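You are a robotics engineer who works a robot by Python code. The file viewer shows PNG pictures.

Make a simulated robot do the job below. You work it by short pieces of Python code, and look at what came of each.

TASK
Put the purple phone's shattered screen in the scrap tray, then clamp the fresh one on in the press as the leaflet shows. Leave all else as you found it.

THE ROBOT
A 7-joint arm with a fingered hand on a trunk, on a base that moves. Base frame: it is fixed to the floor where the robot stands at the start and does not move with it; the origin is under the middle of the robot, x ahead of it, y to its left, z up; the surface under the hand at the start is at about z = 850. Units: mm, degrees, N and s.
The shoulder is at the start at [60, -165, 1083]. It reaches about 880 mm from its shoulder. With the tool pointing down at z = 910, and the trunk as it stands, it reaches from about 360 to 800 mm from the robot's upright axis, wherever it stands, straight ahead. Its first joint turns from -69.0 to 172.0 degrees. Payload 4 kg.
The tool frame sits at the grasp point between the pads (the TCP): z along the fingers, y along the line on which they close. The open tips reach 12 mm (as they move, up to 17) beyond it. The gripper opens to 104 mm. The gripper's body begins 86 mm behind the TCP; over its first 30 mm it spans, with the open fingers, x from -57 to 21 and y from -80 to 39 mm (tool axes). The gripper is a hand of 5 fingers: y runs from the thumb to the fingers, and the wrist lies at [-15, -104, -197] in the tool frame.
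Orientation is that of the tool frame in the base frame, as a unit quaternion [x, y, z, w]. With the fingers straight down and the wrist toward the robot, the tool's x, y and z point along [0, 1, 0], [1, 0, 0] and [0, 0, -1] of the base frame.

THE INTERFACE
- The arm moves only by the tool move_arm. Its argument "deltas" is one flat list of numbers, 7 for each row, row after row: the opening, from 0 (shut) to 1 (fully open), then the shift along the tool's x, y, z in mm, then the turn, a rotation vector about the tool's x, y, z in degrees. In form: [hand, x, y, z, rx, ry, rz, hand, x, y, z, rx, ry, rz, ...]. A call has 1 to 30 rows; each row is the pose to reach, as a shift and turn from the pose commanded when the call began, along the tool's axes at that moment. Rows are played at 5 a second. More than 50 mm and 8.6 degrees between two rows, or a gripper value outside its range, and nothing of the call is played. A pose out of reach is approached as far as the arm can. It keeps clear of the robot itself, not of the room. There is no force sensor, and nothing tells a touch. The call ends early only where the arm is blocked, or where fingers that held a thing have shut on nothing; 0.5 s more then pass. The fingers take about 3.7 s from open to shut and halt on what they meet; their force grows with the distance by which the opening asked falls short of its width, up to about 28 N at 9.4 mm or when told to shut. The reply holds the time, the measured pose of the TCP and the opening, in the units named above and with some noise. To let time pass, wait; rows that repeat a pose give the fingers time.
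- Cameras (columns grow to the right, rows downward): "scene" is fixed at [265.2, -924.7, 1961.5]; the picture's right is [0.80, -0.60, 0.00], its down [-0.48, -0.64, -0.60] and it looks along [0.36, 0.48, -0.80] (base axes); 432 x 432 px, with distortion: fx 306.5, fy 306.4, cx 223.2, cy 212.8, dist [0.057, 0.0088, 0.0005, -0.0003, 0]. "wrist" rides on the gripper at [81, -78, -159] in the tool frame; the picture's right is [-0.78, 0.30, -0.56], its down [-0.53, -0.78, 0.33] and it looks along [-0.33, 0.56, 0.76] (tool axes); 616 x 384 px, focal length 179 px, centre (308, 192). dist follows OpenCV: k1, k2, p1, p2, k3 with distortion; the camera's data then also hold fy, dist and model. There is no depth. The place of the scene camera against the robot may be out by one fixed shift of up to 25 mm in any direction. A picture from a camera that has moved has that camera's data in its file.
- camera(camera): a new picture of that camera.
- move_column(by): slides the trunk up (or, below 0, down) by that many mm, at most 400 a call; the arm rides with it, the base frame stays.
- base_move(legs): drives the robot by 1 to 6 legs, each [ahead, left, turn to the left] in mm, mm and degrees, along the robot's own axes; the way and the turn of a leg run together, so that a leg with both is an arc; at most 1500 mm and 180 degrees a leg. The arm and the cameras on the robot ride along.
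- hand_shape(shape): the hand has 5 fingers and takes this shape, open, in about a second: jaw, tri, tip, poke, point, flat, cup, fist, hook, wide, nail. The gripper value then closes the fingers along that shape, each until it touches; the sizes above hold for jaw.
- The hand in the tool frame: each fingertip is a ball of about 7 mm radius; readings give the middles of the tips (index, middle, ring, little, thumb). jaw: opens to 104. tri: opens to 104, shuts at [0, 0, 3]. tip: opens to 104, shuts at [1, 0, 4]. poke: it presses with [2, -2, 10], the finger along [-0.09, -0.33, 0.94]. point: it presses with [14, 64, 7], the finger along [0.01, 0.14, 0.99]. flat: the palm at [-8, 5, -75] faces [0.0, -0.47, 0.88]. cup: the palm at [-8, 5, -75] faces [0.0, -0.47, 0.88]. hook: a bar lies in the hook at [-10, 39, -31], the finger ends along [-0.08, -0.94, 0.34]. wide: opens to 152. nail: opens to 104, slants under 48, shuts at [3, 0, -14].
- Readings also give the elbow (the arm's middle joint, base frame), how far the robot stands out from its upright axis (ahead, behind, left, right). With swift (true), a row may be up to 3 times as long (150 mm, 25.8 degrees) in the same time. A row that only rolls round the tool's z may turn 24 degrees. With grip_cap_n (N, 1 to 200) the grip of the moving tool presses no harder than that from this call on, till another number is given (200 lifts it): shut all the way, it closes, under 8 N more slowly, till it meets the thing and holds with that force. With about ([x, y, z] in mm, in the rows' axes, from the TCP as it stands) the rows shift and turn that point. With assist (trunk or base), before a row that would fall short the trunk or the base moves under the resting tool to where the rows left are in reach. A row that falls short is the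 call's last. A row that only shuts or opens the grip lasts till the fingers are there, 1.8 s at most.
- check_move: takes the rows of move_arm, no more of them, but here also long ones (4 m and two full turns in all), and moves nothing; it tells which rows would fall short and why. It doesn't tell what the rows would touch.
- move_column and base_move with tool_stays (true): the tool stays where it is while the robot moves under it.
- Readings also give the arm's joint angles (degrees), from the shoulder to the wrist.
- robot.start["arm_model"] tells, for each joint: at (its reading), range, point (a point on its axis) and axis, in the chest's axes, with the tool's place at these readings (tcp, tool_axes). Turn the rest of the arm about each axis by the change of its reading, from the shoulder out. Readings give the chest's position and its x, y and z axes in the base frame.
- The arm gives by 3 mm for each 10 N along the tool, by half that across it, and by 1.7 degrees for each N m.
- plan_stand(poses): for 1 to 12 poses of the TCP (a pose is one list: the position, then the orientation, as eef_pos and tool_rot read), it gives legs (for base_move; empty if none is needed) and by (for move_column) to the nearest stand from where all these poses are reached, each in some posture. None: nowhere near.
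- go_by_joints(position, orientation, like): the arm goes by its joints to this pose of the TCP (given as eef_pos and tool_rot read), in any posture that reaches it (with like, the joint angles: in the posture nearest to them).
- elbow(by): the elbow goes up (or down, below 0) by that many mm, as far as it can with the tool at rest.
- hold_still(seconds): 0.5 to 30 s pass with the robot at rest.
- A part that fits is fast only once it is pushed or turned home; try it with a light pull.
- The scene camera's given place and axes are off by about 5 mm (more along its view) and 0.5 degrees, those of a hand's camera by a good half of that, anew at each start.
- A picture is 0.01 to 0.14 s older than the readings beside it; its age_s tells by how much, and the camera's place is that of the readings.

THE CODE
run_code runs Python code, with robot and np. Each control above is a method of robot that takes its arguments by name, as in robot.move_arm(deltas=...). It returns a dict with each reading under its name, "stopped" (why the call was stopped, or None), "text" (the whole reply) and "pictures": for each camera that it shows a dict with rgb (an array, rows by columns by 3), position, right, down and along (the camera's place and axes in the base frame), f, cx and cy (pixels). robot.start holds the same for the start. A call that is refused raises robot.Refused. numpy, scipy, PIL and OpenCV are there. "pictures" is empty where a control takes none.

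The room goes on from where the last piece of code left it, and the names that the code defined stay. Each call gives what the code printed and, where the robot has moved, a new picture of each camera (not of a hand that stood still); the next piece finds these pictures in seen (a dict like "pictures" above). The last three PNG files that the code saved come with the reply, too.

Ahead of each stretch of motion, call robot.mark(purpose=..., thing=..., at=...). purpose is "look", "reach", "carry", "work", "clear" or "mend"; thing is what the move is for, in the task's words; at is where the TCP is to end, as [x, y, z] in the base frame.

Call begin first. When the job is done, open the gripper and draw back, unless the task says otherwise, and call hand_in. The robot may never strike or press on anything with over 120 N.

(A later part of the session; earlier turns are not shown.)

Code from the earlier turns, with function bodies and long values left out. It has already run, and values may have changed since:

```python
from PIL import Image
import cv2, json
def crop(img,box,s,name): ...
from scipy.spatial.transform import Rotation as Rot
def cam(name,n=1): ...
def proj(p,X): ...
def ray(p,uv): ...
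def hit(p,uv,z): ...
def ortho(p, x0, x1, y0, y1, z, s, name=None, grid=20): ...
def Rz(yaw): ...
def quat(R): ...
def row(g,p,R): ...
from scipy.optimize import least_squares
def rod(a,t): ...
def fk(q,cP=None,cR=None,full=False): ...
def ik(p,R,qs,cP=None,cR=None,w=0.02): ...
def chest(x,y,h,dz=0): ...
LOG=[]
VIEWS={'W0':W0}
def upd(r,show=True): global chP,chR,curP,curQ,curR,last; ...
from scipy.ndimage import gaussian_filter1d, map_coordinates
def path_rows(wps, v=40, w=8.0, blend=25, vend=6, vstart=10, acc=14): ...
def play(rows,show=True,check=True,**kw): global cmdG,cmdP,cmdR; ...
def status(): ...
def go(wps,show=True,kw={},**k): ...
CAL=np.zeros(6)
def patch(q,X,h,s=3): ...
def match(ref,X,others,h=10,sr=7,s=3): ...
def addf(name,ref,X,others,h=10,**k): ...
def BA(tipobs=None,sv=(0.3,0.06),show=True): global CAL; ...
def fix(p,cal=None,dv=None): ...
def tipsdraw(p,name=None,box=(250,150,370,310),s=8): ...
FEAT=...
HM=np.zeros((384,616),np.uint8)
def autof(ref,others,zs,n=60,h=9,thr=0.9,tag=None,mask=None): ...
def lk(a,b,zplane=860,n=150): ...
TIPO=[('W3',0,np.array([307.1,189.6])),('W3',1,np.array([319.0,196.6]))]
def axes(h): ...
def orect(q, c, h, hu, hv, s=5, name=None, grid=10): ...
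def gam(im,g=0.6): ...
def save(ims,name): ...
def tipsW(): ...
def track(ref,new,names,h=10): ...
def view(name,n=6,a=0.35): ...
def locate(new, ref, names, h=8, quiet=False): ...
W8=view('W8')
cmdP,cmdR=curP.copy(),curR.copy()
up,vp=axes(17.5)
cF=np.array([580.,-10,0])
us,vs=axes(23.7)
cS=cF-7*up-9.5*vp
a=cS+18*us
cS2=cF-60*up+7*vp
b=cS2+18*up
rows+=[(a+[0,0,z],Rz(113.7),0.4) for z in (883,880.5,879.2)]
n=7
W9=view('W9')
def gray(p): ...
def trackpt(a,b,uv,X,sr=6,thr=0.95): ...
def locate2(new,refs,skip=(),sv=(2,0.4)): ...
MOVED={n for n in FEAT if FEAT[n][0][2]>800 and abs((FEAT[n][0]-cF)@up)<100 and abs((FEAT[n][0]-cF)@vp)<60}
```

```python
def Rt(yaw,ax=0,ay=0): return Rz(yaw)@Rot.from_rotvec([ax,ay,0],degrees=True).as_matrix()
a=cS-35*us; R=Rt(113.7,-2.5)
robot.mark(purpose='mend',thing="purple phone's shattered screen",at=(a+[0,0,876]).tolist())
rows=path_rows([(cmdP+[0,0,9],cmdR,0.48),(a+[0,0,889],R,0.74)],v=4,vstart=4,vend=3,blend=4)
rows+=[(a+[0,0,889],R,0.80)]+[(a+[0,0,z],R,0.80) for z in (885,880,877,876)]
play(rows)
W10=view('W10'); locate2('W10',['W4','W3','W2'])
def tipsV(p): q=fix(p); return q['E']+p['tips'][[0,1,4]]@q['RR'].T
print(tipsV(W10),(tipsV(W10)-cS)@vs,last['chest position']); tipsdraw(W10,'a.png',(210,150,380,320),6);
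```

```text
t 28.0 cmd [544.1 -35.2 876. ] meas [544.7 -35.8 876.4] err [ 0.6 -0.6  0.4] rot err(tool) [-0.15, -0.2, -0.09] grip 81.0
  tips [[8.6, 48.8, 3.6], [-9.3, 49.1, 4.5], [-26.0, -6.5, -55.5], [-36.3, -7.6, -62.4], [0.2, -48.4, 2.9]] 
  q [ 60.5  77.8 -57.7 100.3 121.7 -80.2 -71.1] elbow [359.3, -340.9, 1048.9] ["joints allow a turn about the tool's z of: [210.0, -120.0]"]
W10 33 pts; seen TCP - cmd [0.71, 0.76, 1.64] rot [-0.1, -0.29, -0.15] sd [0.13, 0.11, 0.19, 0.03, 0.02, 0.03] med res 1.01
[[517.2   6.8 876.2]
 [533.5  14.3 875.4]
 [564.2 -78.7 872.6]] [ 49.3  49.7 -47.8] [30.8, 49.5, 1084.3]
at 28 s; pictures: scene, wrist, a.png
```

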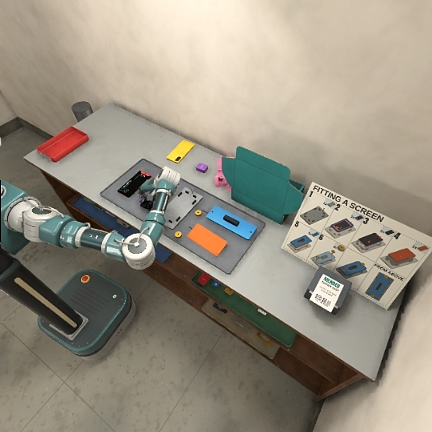

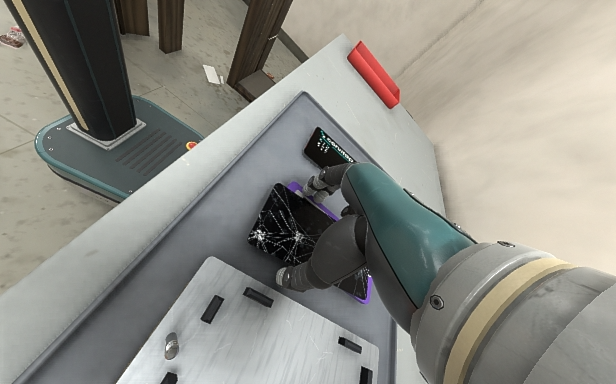

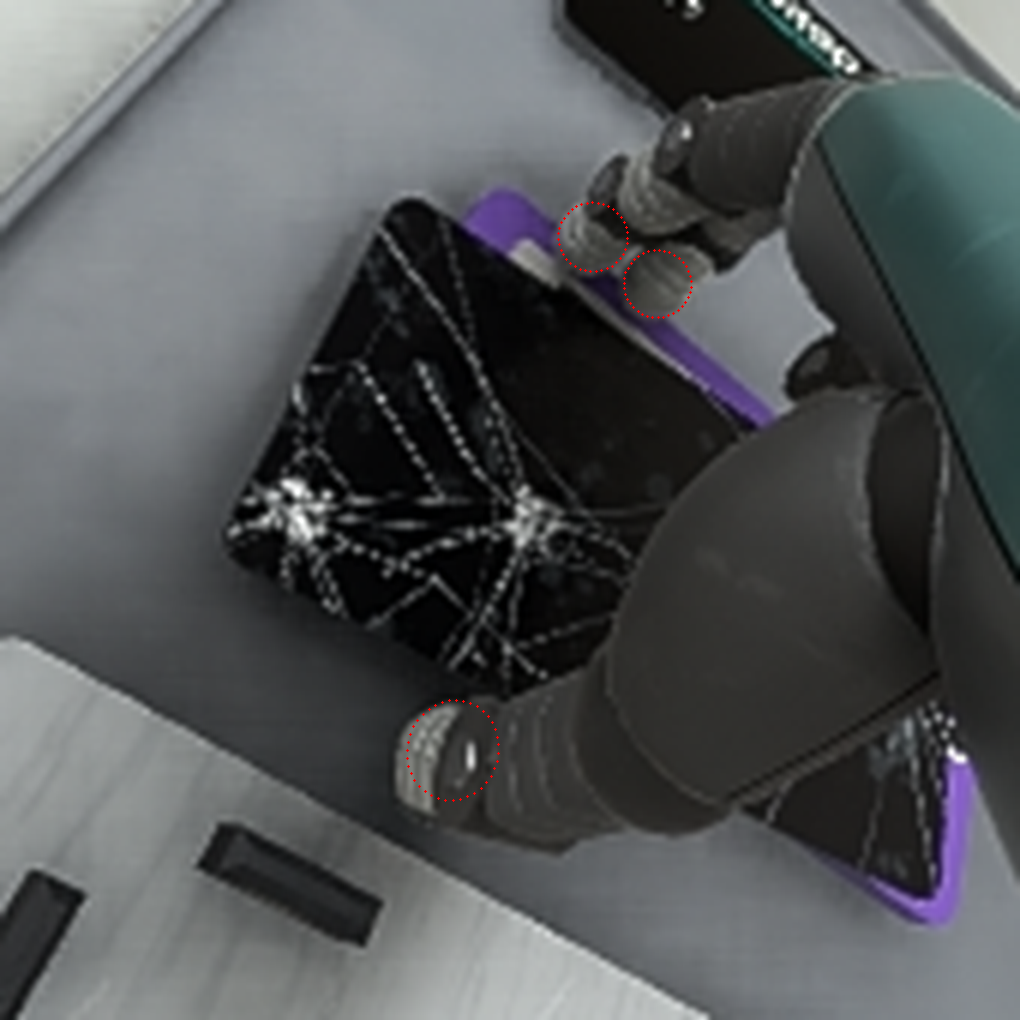

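```python
play([(cmdP+[0,0,-1.8]-1.0*vs,cmdR,0.80)])
W11=view('W11'); locate2('W11',['W4','W3','W2'])
print(tipsV(W11),(tipsV(W11)-cS)@vs,last['chest position'],last['trunk travel left (down, up)'])
for l in LOG: print(l['time'],l['chest position'],l['chest axes'][2],l['trunk travel left (down, up)'])
```

```text
t 28.4 cmd [544.5 -36.1 874.2] meas [545.3 -34.4 875.7] err [0.8 1.7 1.5] rot err(tool) [-0.46, -0.39, -0.1] grip 81.2
  tips [[8.6, 48.8, 3.6], [-8.3, 49.0, 2.9], [-26.0, -6.5, -55.5], [-36.3, -7.6, -62.4], [0.2, -48.4, 2.9]] 
  q [ 60.3  77.9 -57.7  99.9 121.9 -80.1 -71.6] elbow [359.3, -340.9, 1048.9] ["joints allow a turn about the tool's z of: [210.0, -120.0]"]
W11 34 pts; seen TCP - cmd [0.86, 0.69, 2.96] rot [-0.35, -0.38, -0.12] sd [0.13, 0.11, 0.21, 0.03, 0.02, 0.03] med res 1.03
[[517.8   5.8 875.9]
 [533.2  12.8 876.8]
 [564.7 -79.6 871.9]] [ 48.2  48.4 -48.9] [30.4, 49.5, 1084.3] [-578.0, 332.0]
3.8 [30.9, 51.4, 1083.4] [0.0035, -0.0014, 1.0] [-578.0, 332.0]
10.6 [31.8, 50.0, 1082.1] [0.0033, -0.0024, 1.0] [-578.0, 332.0]
11.5 [31.8, 50.0, 1082.1] [0.0033, -0.0024, 1.0] [-578.0, 332.0]
13.0 [31.8, 50.0, 1082.1] [0.0033, -0.0025, 1.0] [-578.0, 332.0]
14.1 [31.8, 50.0, 1082.1] [0.0033, -0.0024, 1.0] [-578.0, 332.0]
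15.0 [31.8, 50.0, 1082.1] [0.0034, -0.0024, 1.0] [-578.0, 332.0]
16.5 [31.6, 49.9, 1082.2] [0.0031, -0.0025, 1.0] [-578.0, 332.0]
19.9 [31.5, 49.9, 1082.1] [0.003, -0.0025, 1.0] [-578.0, 332.0]
21.2 [31.9, 50.0, 1082.1] [0.0034, -0.0025, 1.0] [-578.0, 332.0]
24.7 [30.3, 49.7, 1084.3] [0.0024, -0.0025, 1.0] [-578.0, 332.0]
28.0 [30.8, 49.5, 1084.3] [0.0028, -0.0027, 1.0] [-578.0, 332.0]
28.4 [30.4, 49.5, 1084.3] [0.0025, -0.0027, 1.0] [-578.0, 332.0]
at 28 s; pictures: scene, wrist
```

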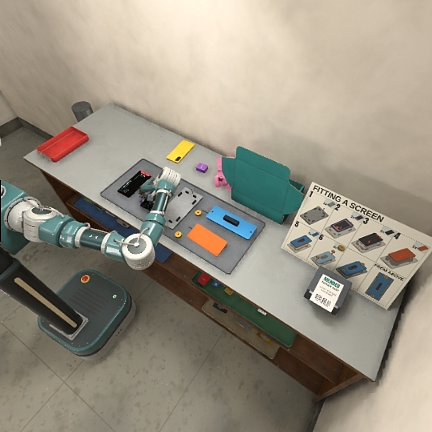

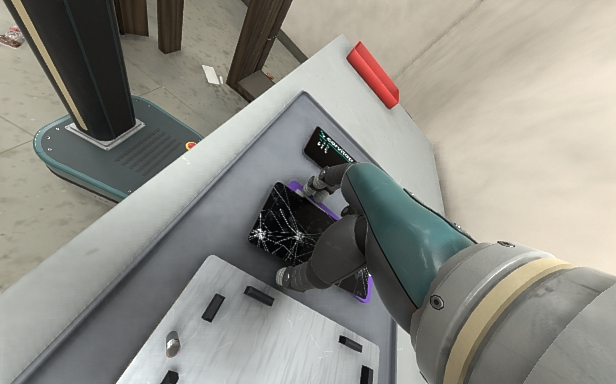

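```python
a=cmdP+[0,0,1.6]; R=Rt(113.7,-3.5)
b=cF-59*up+6*vp-35*up+[0,0,a[2]]-1.0*vp
robot.mark(purpose='mend',thing="purple phone's shattered screen",at=b.tolist())
play([(a,R,0.80),(a,R,0.62),(a,R,0.62)],grip_cap_n=3)
W12=view('W12')
n=3; rows=[]
for t in (0.08,0.22,0.35): rows.append((a+(b-a)*t,Rt(113.7-6.2*t,-3.5),0.62))
play(rows); print(last['chest position'])
W13=view('W13'); locate2('W13',['W4','W3','W2'])
orect(fix(W13),(580,-10,868),17.5,160,80,4,'a.png'); save([tipsdraw(W12,None,(210,150,380,320),4),tipsdraw(W13,None,(210,150,380,320),4)],'b.png')
```

```text
t 29.9 cmd [544.5 -36.1 875.8] meas [544.4 -36.4 877.2] err [-0.1 -0.3  1.4] rot err(tool) [-0.12, -0.06, 0.02] grip 64.7
  tips [[9.3, 40.3, 4.0], [-9.6, 42.1, 2.2], [-24.5, -6.5, -58.2], [-36.0, -7.9, -65.4], [0.4, -40.1, 4.1]] 
  q [ 60.   78.  -57.6  99.5 122.8 -80.2 -72.1] elbow [359.2, -339.6, 1049.9] ["joints allow a turn about the tool's z of: [210.0, -120.0]"]
t 31.0 cmd [525.  -35.2 875.8] meas [525.8 -35.8 875.9] err [ 0.8 -0.6  0.1] rot err(tool) [-0.66, -0.21, 0.07] grip 65.7
  tips [[9.3, 40.3, 4.0], [-9.4, 40.6, 3.9], [-25.7, -5.5, -57.5], [-36.5, -8.5, -64.3], [0.4, -40.1, 4.1]] 
  q [ 58.2  81.6 -57.6 104.7 123.9 -75.6 -70. ] elbow [342.8, -351.9, 1058.5] ["joints allow a turn about the tool's z of: [200.0, -130.0]"]
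[30.4, 49.4, 1084.3]
W13 30 pts; seen TCP - cmd [1.44, 0.41, 1.39] rot [-0.69, -0.38, 0.08] sd [0.21, 0.2, 0.23, 0.03, 0.03, 0.03] med res 1.43
at 31 s; pictures: scene, wrist, a.png, b.png
```

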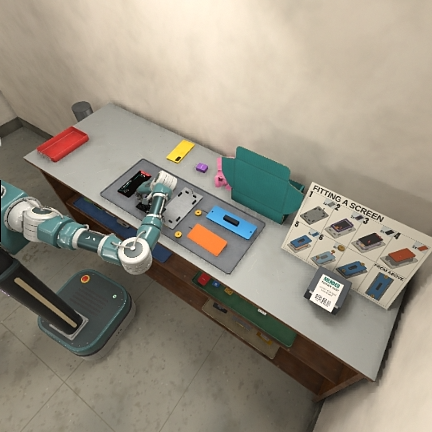

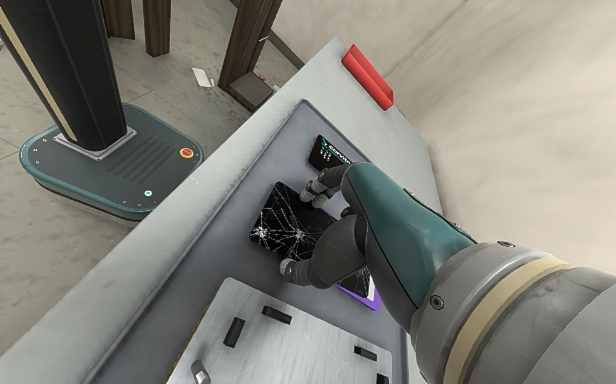

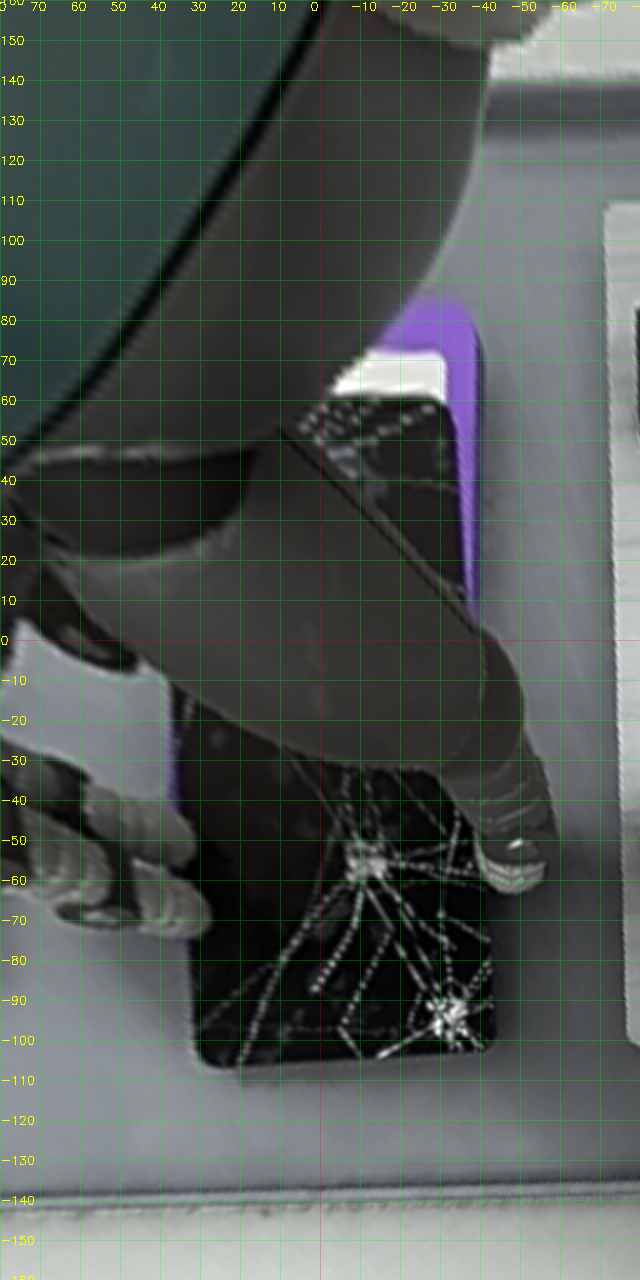

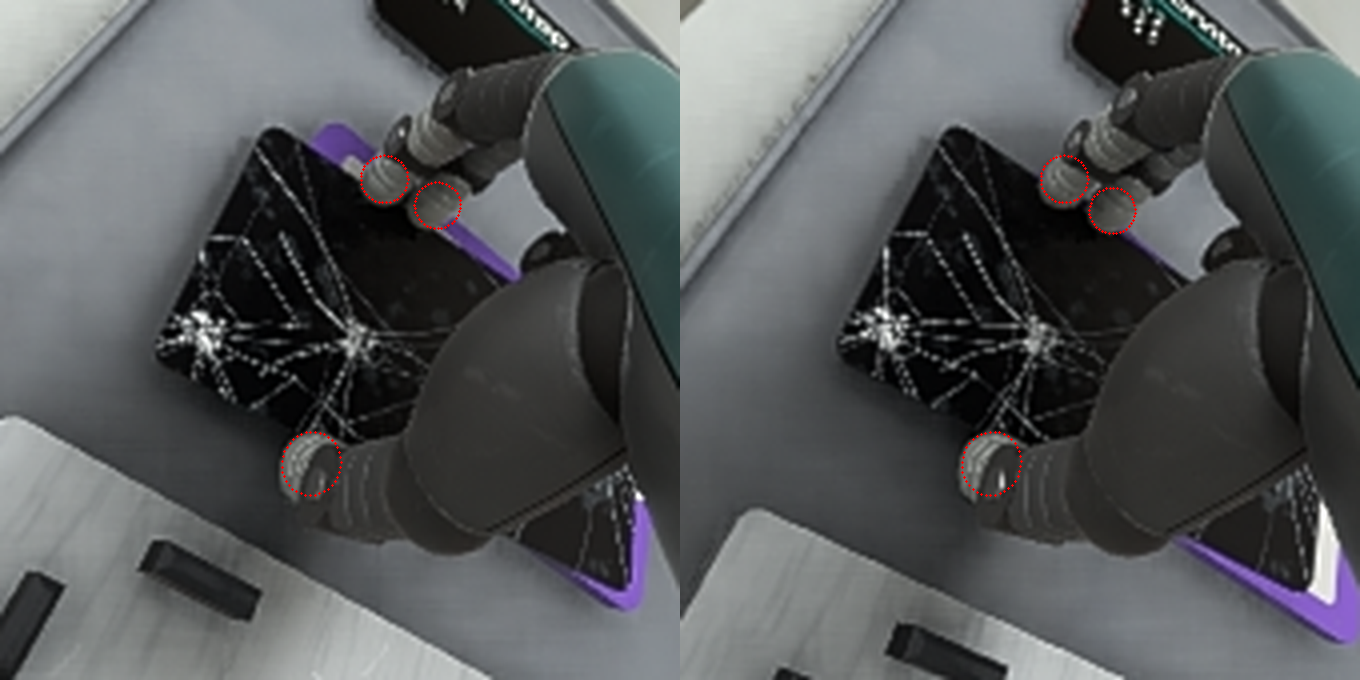

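```python
z=cmdP[2]
def PF(u,v,z): return cF+u*up+v*vp+[0,0,z]
print((cmdP-cF)@up,(cmdP-cF)@vp)
rows=[(PF(-66,-7.2,z),Rt(111,-3.5),0.62),(PF(-76,-6.5,z),Rt(110.2,-3.5),0.62),(PF(-86,-4,z),Rt(109,-3.5),0.62),(PF(-92,-1,z),Rt(108,-3.5),0.62),(PF(-95,1,z),Rt(107.5,-3.5),0.62)]
rows+=[(PF(-95,1,z),Rt(107.5,-3.5),0.80)]
play(rows); print(last['chest position'])
W14=view('W14'); locate2('W14',['W4','W3','W2'])
orect(fix(W14),(580,-10,869.5),17.5,160,80,4,'a.png'); tipsdraw(W14,'b.png',(210,150,400,340),5);
```

```text
-59.99673484916124 -7.528183468894036
t 33.5 cmd [489.1 -37.6 875.8] meas [489.8 -36.3 873.9] err [ 0.7  1.3 -1.9] rot err(tool) [-0.08, -0.09, 0.01] grip 84.8
  tips [[7.9, 50.0, 2.9], [-8.9, 49.1, 3.7], [-24.4, -6.6, -56.0], [-36.9, -7.6, -61.1], [-0.5, -48.1, 3.6]] 
  q [ 55.8  88.5 -58.1 114.3 124.4 -68.3 -65.6] elbow [311.7, -373.8, 1074.6] ["joints allow a turn about the tool's z of: [90.0, -140.0]"]
[30.6, 49.4, 1084.2]
W14 28 pts; seen TCP - cmd [1.72, 1.21, -0.16] rot [-0.07, -0.08, -0.11] sd [0.27, 0.16, 0.33, 0.04, 0.03, 0.03] med res 1.77
at 33 s; pictures: scene, wrist, a.png, b.png
```

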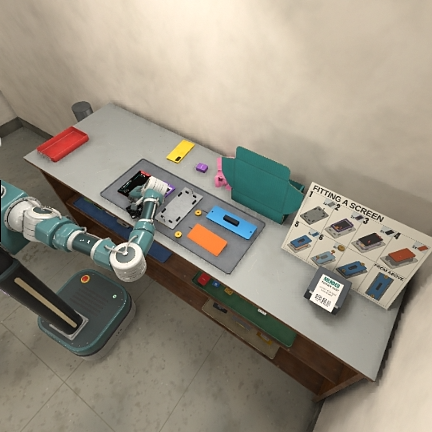

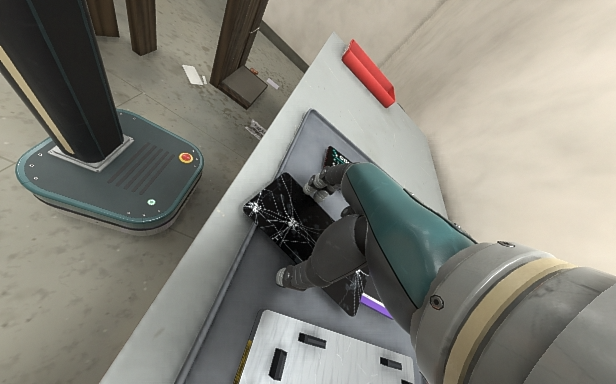

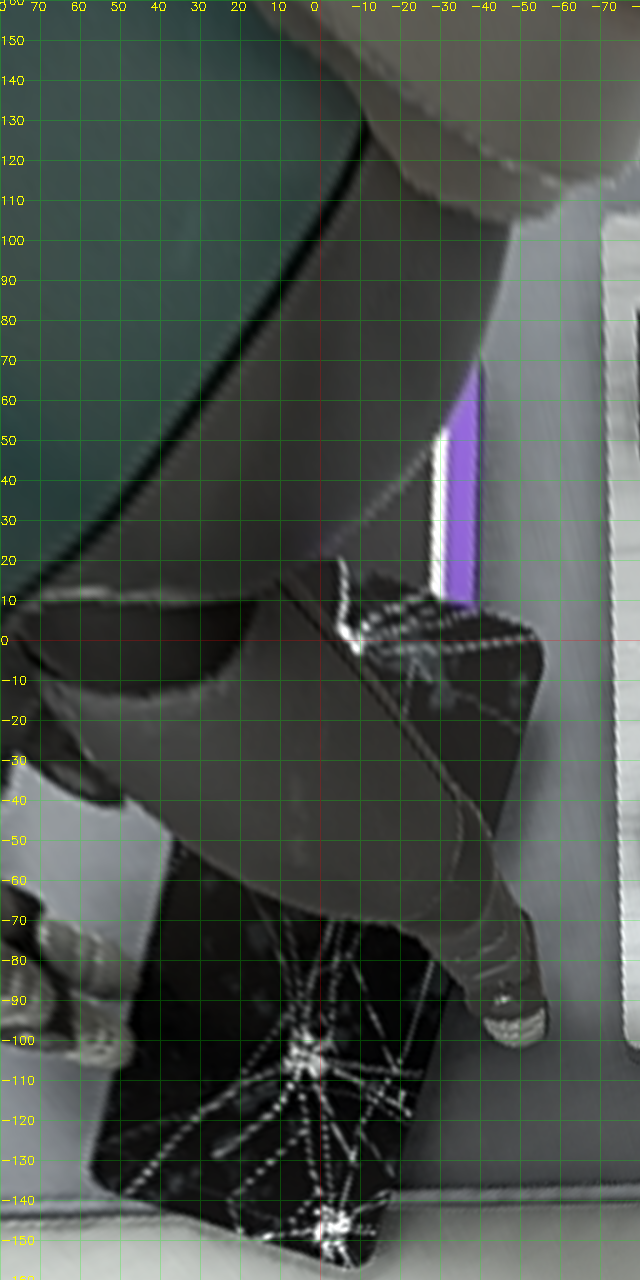

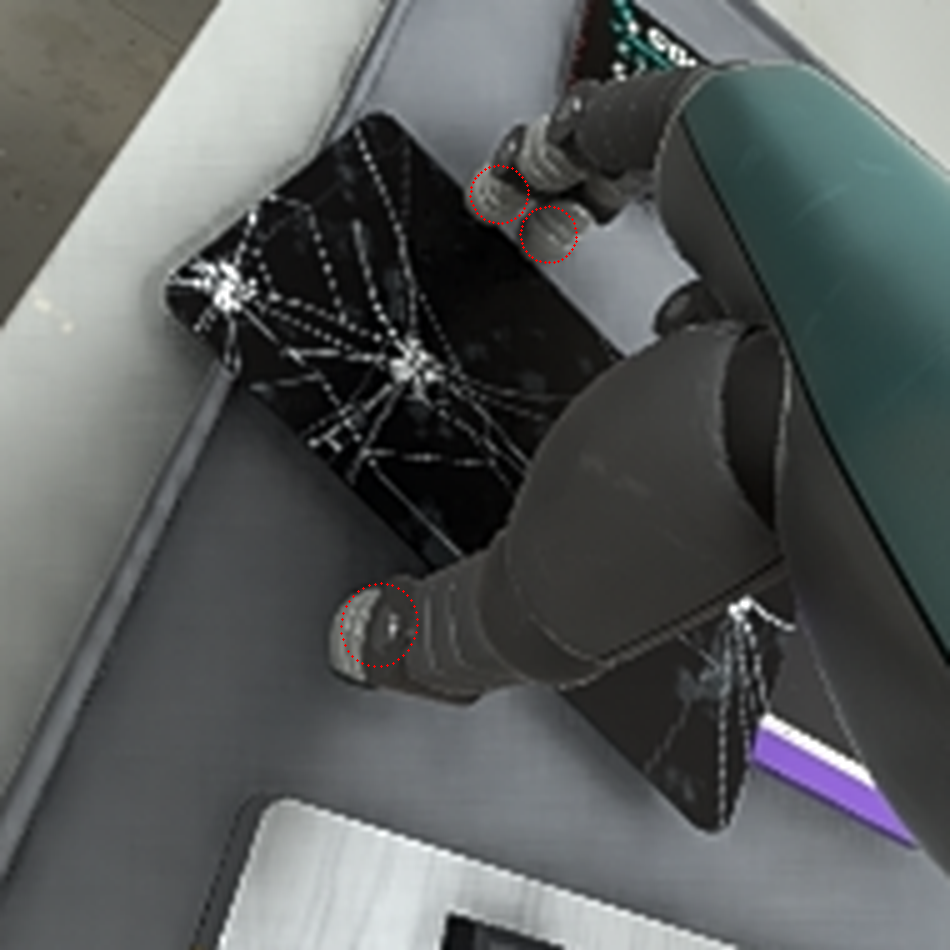

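```python
from scipy.sparse import lil_matrix
def BA(tipobs=None,svd={},show=()):
    global CAL
    names=[n for n in FEAT if len(FEAT[n][1])>1]; vs_=sorted({k for n in names for k in FEAT[n][1]}); nv=len(vs_)
    O={k:([i for i,n in enumerate(names) if k in FEAT[n][1]],np.array([FEAT[n][1][k] for n in names if k in FEAT[n][1]])) for k in vs_}
    X0=np.array([FEAT[n][0] for n in names])
    x0=np.r_[CAL,np.concatenate([VIEWS[k].get('dv',np.zeros(6)) for k in vs_]),X0.ravel()]
    SV=np.array([[svd.get(k,(0.5,0.12))[0]]*3+[svd.get(k,(0.5,0.12))[1]]*3 for k in vs_]); tipobs=tipobs or []
    def f(x):
        cal=x[:6]; dv=x[6:6+6*nv].reshape(-1,6); X=x[6+6*nv:].reshape(-1,3)
        res=[cal[:3]/2.5,cal[3:]/0.3,(dv/SV).ravel()]
        for i,k in enumerate(vs_): res.append(((proj(fix(VIEWS[k],cal,dv[i]),X[O[k][0]])-O[k][1])/0.25).ravel())
        for k,i,uv in tipobs:
            p=VIEWS[k]; res.append((proj(fix(p,cal,np.zeros(6)),p['eef']+p['R']@p['tips'][i])-uv)/0.7)
        res.append(((X-X0)/300).ravel())
        return np.concatenate(res)
    m=len(f(x0)); S=lil_matrix((m,len(x0)),dtype=int); r=6+6*nv
    for i in range(r): S[i,i]=1
    for i,k in enumerate(vs_):
        for j in O[k][0]:
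            S[r:r+2,:6]=1; S[r:r+2,6+6*i:12+6*i]=1; S[r:r+2,6+6*nv+3*j:9+6*nv+3*j]=1; r+=2
    S[r:r+2*len(tipobs),:6]=1; r+=2*len(tipobs)
    for j in range(X0.size): S[r+j,6+6*nv+j]=1
    from scipy.optimize._numdiff import approx_derivative
    x=x0.copy()
    for it in range(12):
        r_=f(x); J=approx_derivative(f,x,sparsity=S,abs_step=1e-4).toarray(); w=1/np.sqrt(1+(r_/1.5)**2); w[:6+6*nv]=1
        A=(J*w[:,None]).T@(J*w[:,None]); x=x-np.linalg.solve(A,(J*w[:,None]).T@(r_*w))
    C=np.sqrt(np.diag(np.linalg.inv(A))); CAL=x[:6]
    for i,k in enumerate(vs_): VIEWS[k]['dv']=x[6+6*i:12+6*i]
    print('CAL',np.round(CAL,2).tolist(),'sd',np.round(C[:6],2).tolist(),'med',np.median(abs(f(x)[6+6*nv:-X0.size])).round(2))
    for i,n in enumerate(names):
        j=6+6*nv+3*i; FEAT[n][0]=x[j:j+3]
        if n in show: print(n,x[j:j+3],C[j:j+3])
def extend(new,refs):
    c=0
    for n,(X,o) in FEAT.items():
        if n in MOVED: continue
        for a in refs:
            if a in o:
                u2=trackpt(a,new,o[a],X)
                if u2 is not None: o[new]=u2; c+=1; break
    return c
def seencmd(k):
    p=VIEWS[k]; q=fix(p); print(k,'seen-cmd',np.round(q['E']-p['cmdP'],2).tolist(),'rot',Rot.from_matrix(p['cmdR'].T@q['RR']).as_rotvec(degrees=True).round(2).tolist())
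for k in ('W5','W8','W9','W10','W13','W14'): print(k,extend(k,['W4','W3','W2']))
SVD={k:(2,0.4) for k in ('W9','W10','W13')}; SVD['W1']=(0.8,0.2)
BA(TIPO,SVD,('star1','txt','pcorner','pcorner2'))
for k in ('W2','W3','W4','W5','W8','W9','W10','W13','W14'): seencmd(k)
def edgepts(q,A,B,nrm,sr=4,step=3,pol=0,ch=None,minstr=6):
    # strongest edge across the line A-B; returns pixels
    img=q['flt'].astype(np.float32); out=[]; L=np.linalg.norm(B-A); d=(B-A)/L; ts=np.arange(-sr,sr+0.01,0.1)
    for s in np.arange(0,L+0.01,step):
        X=A+s*d+ts[:,None,None]*nrm+np.linspace(-1.5,1.5,5)[None,:,None]*d
        if ((X-q['position'])@q['along']).min()<10: continue
        uv=proj(q,X).astype(np.float32)
        if uv[...,0].min()<1 or uv[...,0].max()>614 or uv[...,1].min()<1 or uv[...,1].max()>382: continue
        if q.get('HM',HM)[uv[...,1].astype(int),uv[...,0].astype(int)].any(): continue
        pr=cv2.remap(img,uv[...,0],uv[...,1],cv2.INTER_CUBIC).mean(1); g=gaussian_filter1d(pr,4,axis=0,order=1,mode='nearest')*10
        m=np.linalg.norm(g,axis=1) if ch is None and pol==0 else (g@(np.ones(3)/3**.5 if ch is None else np.array(ch,float)))*(pol or 1)
        i=m.argmax()
        if m[i]>minstr and 2<i<len(ts)-3: out.append(proj(q,A+s*d+ts[i]*nrm))
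    return np.array(out).reshape(-1,2)
def rectsides(c,R,L,W,cr=9):
    u,v=R[:,0],R[:,1]
    return {'far':(c+u*L/2+v*(W/2-cr),c+u*L/2-v*(W/2-cr),u),'near':(c-u*L/2+v*(W/2-cr),c-u*L/2-v*(W/2-cr),-u),'left':(c+v*W/2-u*(L/2-cr),c+v*W/2+u*(L/2-cr),v),'right':(c-v*W/2-u*(L/2-cr),c-v*W/2+u*(L/2-cr),-v)}
def ORot(h,p=0,r=0): return Rot.from_euler('ZYX',[h,p,r],degrees=True).as_matrix()
def fitrect(qs,x,free,th=0,sr=(5,2.5,2),cr=9,draw=None,sides=None,**kw):
    # x = cx,cy,ztop,heading,pitch,roll,L,W ; silhouette uses the bottom edge where the side face shows
    x=np.array(x,float); free=list(free)
    def lines(x,q):
        R=ORot(*x[3:6]); o={}
        for k,(A,B,n) in rectsides(x[:3],R,x[6],x[7],cr).items():
            if sides and k not in sides: continue
            dz=-th*R[:,2] if (q['position']-A)@n>0 else 0
            o[k]=(A+dz,B+dz,n)
        return o
    for s_ in sr:
        E=[{k:edgepts(q,A,B,n,s_,**kw) for k,(A,B,n) in lines(x,q).items()} for q in qs]
        def f(y,split=False):
            xx=x.copy(); xx[free]=y; res=[]
            for q,e in zip(qs,E):
                for k,(A,B,n) in lines(xx,q).items():
                    a,b=proj(q,A),proj(q,B); d=(b-a)/np.linalg.norm(b-a); res.append((e[k]-a)@np.array([-d[1],d[0]]))
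            return res if split else np.concatenate(res+[(y-x[free])*1e-3])
        s=least_squares(f,x[free],loss='cauchy',f_scale=0.3*s_/2); x[free]=s.x
    print('fit',np.round(x,2).tolist(),'n/med',[(len(r),round(float(np.median(r)),2),round(float(np.median(abs(r))),2)) if len(r) else 0 for r in f(x[free],True)])
    if draw:
        q=qs[0]; al=np.vstack(list(E[0].values())); lo=np.maximum(al.min(0)-15,0).astype(int); hi=np.minimum(al.max(0)+15,[616,384]).astype(int); sc=5
        im=np.array(Image.fromarray(q['rgb']).crop((*lo,*hi)).resize(tuple((hi-lo)*sc),Image.LANCZOS))
        for A,B,n in lines(x,q).values(): cv2.line(im,*[tuple(int(z) for z in (proj(q,P_)+0.5-lo)*sc) for P_ in (A,B)],(0,255,0),1)
        for u_ in al: cv2.circle(im,tuple(int(z) for z in (u_+0.5-lo)*sc),2,(255,0,0),-1)
        Image.fromarray(im).save(draw)
    return x
xo=fitrect([fix(VIEWS[k]) for k in ('W1','W2','W3','W4')],[569.6,-2.6,869.6,22,0,0,160,74],[0,1,3,6,7],th=2.8,pol=1,sr=(2.5,2))
xs=fitrect([fix(W14)],[*PF(-66.5,1,869.6),2,0,0,xo[6],xo[7]],[0,1,3],th=2.8,pol=1,draw='a.png')
fitrect([fix(W14)],xs,[0,1,2,3,4,5],th=2.8,pol=1);
```

```text
W5 36
W8 37
W9 35
W10 33
W13 30
W14 28
CAL [-0.79, 2.49, -0.45, 0.24, 0.18, -0.01] sd [1.02, 1.07, 1.32, 0.19, 0.18, 0.21] med 0.3
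star1 [541.6 -22.5 868.9] [0.6 0.7 1.4]
txt [481.3 103.5 862.5] [0.8 0.9 1.3]
pcorner [ 508.7 -114.9  862.7] [0.8 0.9 1.4]
pcorner2 [707.3 -47.5 862.8] [1.2 0.9 1.7]
W2 seen-cmd [-0.19, -0.01, 0.27] rot [0.05, 0.02, 0.09]
W3 seen-cmd [-0.57, -0.27, -0.67] rot [0.05, 0.05, 0.14]
W4 seen-cmd [0.1, 0.03, -0.1] rot [-0.02, 0.09, -0.16]
W5 seen-cmd [0.27, 0.1, 0.1] rot [-0.01, 0.12, -0.16]
W8 seen-cmd [0.01, 0.13, -0.25] rot [0.0, 0.04, -0.17]
W9 seen-cmd [0.73, 0.5, 2.61] rot [0.41, -0.45, -0.18]
W10 seen-cmd [0.34, 0.41, 1.45] rot [-0.1, -0.25, -0.03]
W13 seen-cmd [1.02, 0.03, 1.13] rot [-0.68, -0.33, 0.23]
W14 seen-cmd [0.15, 0.43, -0.52] rot [-0.05, -0.11, 0.08]
fit [570.25, -2.37, 869.6, 22.05, 0.0, 0.0, 161.55, 74.16] n/med [(14, -0.01, 0.17), (19, -0.31, 0.31), (20, -0.48, 0.48), (23, -0.33, 0.33), 0, (19, -0.09, 0.09), (40, -0.01, 0.06), (27, -0.01, 0.07), 0, (19, 0.08, 0.09), (22, 0.06, 0.06), (23, -0.01, 0.1), 0, (18, 0.09, 0.14), (20, 0.13, 0.13), (24, 0.1, 0.1)]
fit [512.04, -30.03, 869.6, 1.17, 0.0, 0.0, 161.55, 74.16] n/med [(6, -0.59, 0.59), (19, 0.01, 0.35), (3, 0.6, 0.6), (28, -0.01, 0.08)]
fit [511.36, -29.73, 869.71, -0.7, -4.13, 1.57, 161.55, 74.16] n/med [(10, -0.02, 0.05), (19, -0.02, 0.13), (3, -0.02, 0.08), (29, -0.0, 0.09)]
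at 33 s; pictures: a.png
```

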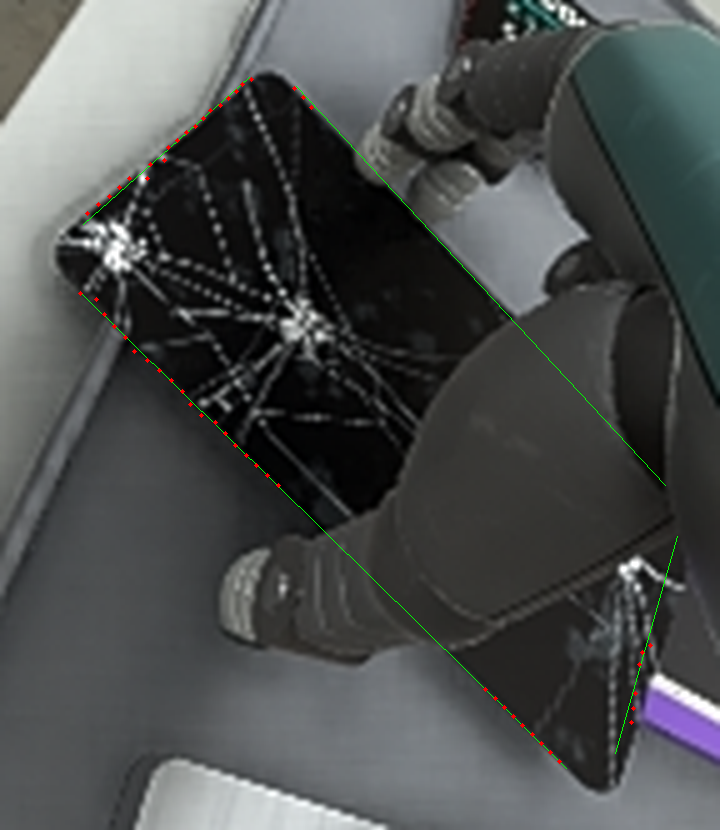

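```python
robot.mark(purpose='reach',thing="purple phone's shattered screen",at=[487.5,-29.5,871])
go([(np.array([488.5,-32,877.5]),Rt(101,-2.5),0.84),(np.array([487.5,-29.5,877]),Rt(90.5,-0.5),0.84)],v=20,w=8,blend=3)
W15=view('W15'); locate2('W15',['W14','W13','W4']); print(last['chest position'])
xs=fitrect([fix(W15)],[511.5,-29.8,869.3,0,-2,0.7,161.5,74.2],[0,1,2,3,4,5],th=2.8,pol=1,draw='a.png',sr=(7,4,2.5,2))
print(tipsV(W15))
```

```text
t 34.8 cmd [487.5 -29.5 877. ] meas [487.6 -28.4 876.6] err [ 0.1  1.1 -0.4] rot err(tool) [-0.19, -0.12, 0.16] grip 87.3
  tips [[10.3, 51.2, 2.7], [-7.9, 50.3, 3.9], [-24.4, -6.6, -56.0], [-36.9, -7.6, -61.1], [-0.8, -52.6, 3.4]] 
  q [ 55.1  92.3 -57.7 121.9 114.9 -57.7 -44.4] elbow [297.6, -380.1, 1088.6] ["joints allow a turn about the tool's z of: [70.0, -160.0]"]
W15 15 pts; seen TCP - cmd [0.86, 0.11, -0.51] rot [-0.24, -0.1, 0.21] sd [0.22, 0.14, 0.27, 0.05, 0.03, 0.05] med res 0.81
[30.3, 49.3, 1084.2]
fit [502.45, -36.05, 881.64, -1.92, 9.94, -21.7, 161.5, 74.2] n/med [(3, 0.04, 0.05), (19, -0.13, 0.62), (3, 0.04, 0.09), (15, -0.09, 0.82)]
[[477.8  21.8 874.4]
 [496.   21.  873.2]
 [489.4 -81.9 872.4]]
at 35 s; pictures: scene, wrist, a.png
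```

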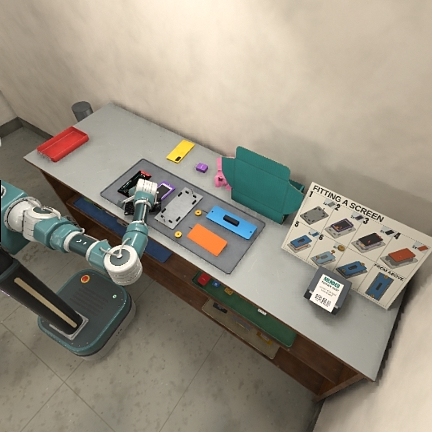

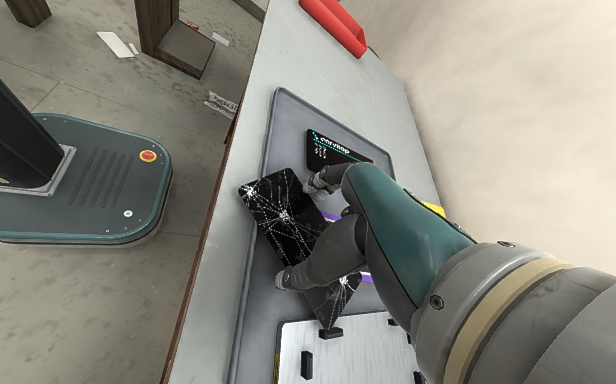

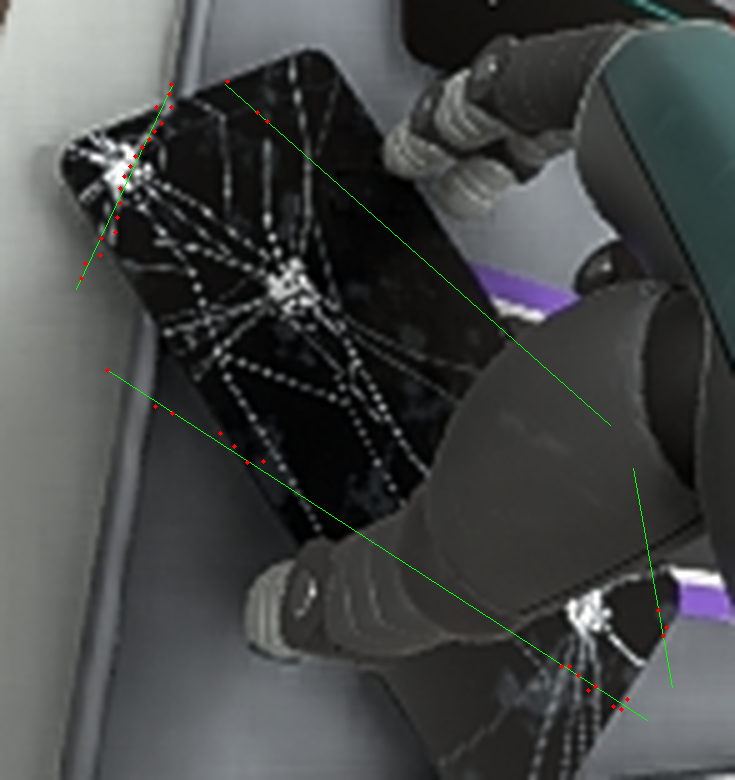

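```python
orect(fix(W15),(500,-30,869),0,130,130,4,'a.png'); tipsdraw(W15,'b.png',(220,150,400,350),6)
q=fix(W15)
for u_ in [(237,189),(291,166.5),(329,332),(362,272),(283,215),(249,191),(343,280)]: print(u_,hit(q,u_,869))
```

```text
(237, 189) [411.6 -27.5 869. ]
(291, 166.5) [448.9  35.8 869. ]
(329, 332) [ 556.2 -106.9  869. ]
(362, 272) [591.6 -36.3 869. ]
(283, 215) [464.7 -25.7 869. ]
(249, 191) [422.  -22.6 869. ]
(343, 280) [562.7 -56.3 869. ]
at 35 s; pictures: a.png, b.png
```

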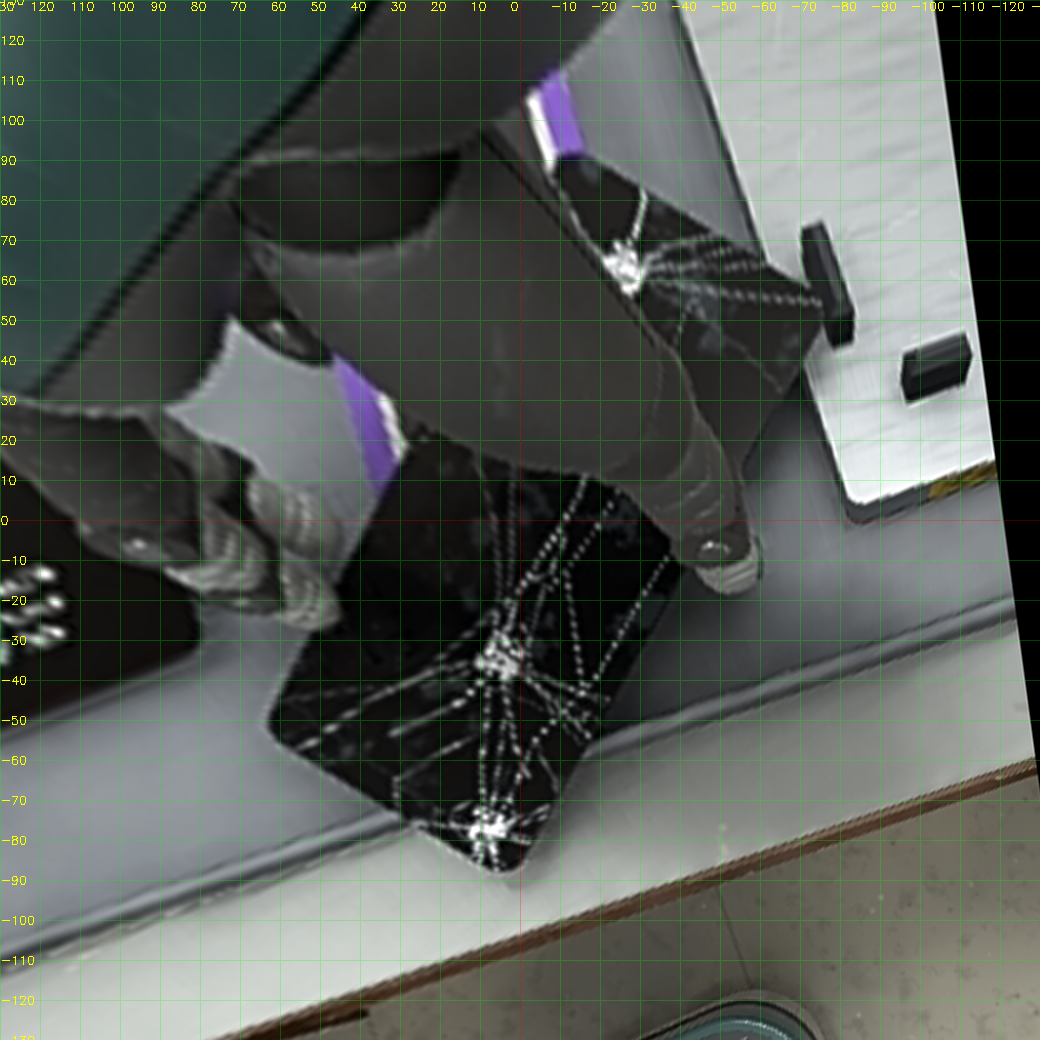

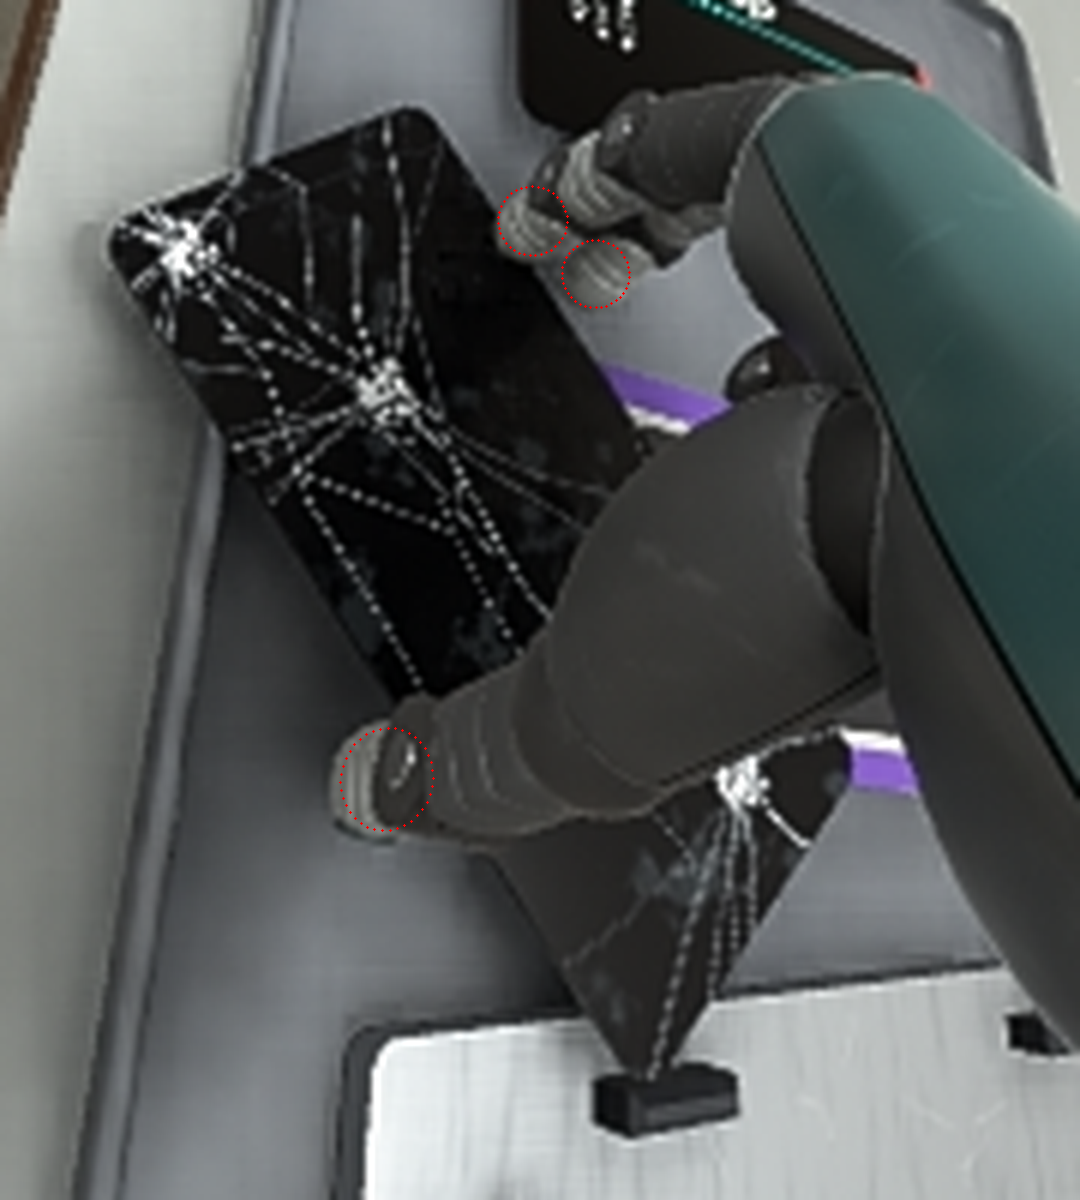

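```python
def handmask(p):
    # static body plus the three tips as they stand
    m=np.zeros((384,616),np.uint8); q=fix(p)
    cv2.fillPoly(m,[np.array([[338,168],[347,160],[368,159],[385,168],[415,187],[480,238],[616,264],[616,384],[410,384],[407,335],[380,308],[362,272],[325,290],[305,290],[305,258],[318,232],[335,218],[338,205]])],255)
    for t,base,w in zip(p['tips'][[0,1,4]],[(335,178),(338,190),(315,272)],[18,18,26]):
        uv=proj(q,q['E']+q['RR']@t); cv2.line(m,tuple(int(round(z)) for z in uv),base,255,w)
    cv2.line(m,(315,180),(345,168),255,18)
    return m
def Q(p): q=fix(p); q['HM']=handmask(p); return q
xs=fitrect([Q(W15)],[502,-36,869,-29,0,0,161.5,74.2],[0,1,2,3,4,5],th=2.8,pol=1,draw='a.png',sr=(3,2.5,2))
x14=fitrect([Q(W14)],[511.36,-29.73,869.71,-0.7,-4.13,1.57,161.5,74.2],[0,1,2,3,4,5],th=2.8,pol=1,sr=(2.5,2))
for p,x in ((W14,x14),(W15,xs)): print((tipsV(p)-x[:3])@ORot(*x[3:6]))
R=ORot(*xs[3:6]); print([ (xs[:3]+R@[a,b,-2.8]).round(1).tolist() for a in (-78,78) for b in (-35,35)])
crop(gam(W15['rgb']),(290,165,345,205),22,'b.png')
S2=cam('scene',10); crop(S2['rgb'],(110,165,190,235),12,'c.png')
```

```text
fit [498.04, -34.43, 870.57, -31.22, -4.26, 0.05, 161.5, 74.2] n/med [(19, -0.01, 0.07), (19, -0.01, 0.07), (14, 0.02, 0.06), (34, 0.05, 0.2)]
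fit [511.37, -29.94, 869.92, -0.6, -3.89, 1.09, 161.5, 74.2] n/med [(11, 0.02, 0.09), (19, 0.02, 0.14), (12, 0.05, 0.08), (30, -0.01, 0.07)]
[[-44.6  37.9   7.9]
 [-28.4  42.2   5.9]
 [ -6.8 -52.8   0.3]]
[[-46.   37.6   7.3]
 [-30.2  46.4   4.9]
 [ 17.4 -45.1   0.6]]
[[413.6, -24.1, 862.0], [449.8, 35.7, 862.0], [546.6, -104.8, 873.5], [582.9, -44.9, 873.6]]
at 35 s; pictures: a.png, b.png, c.png
```

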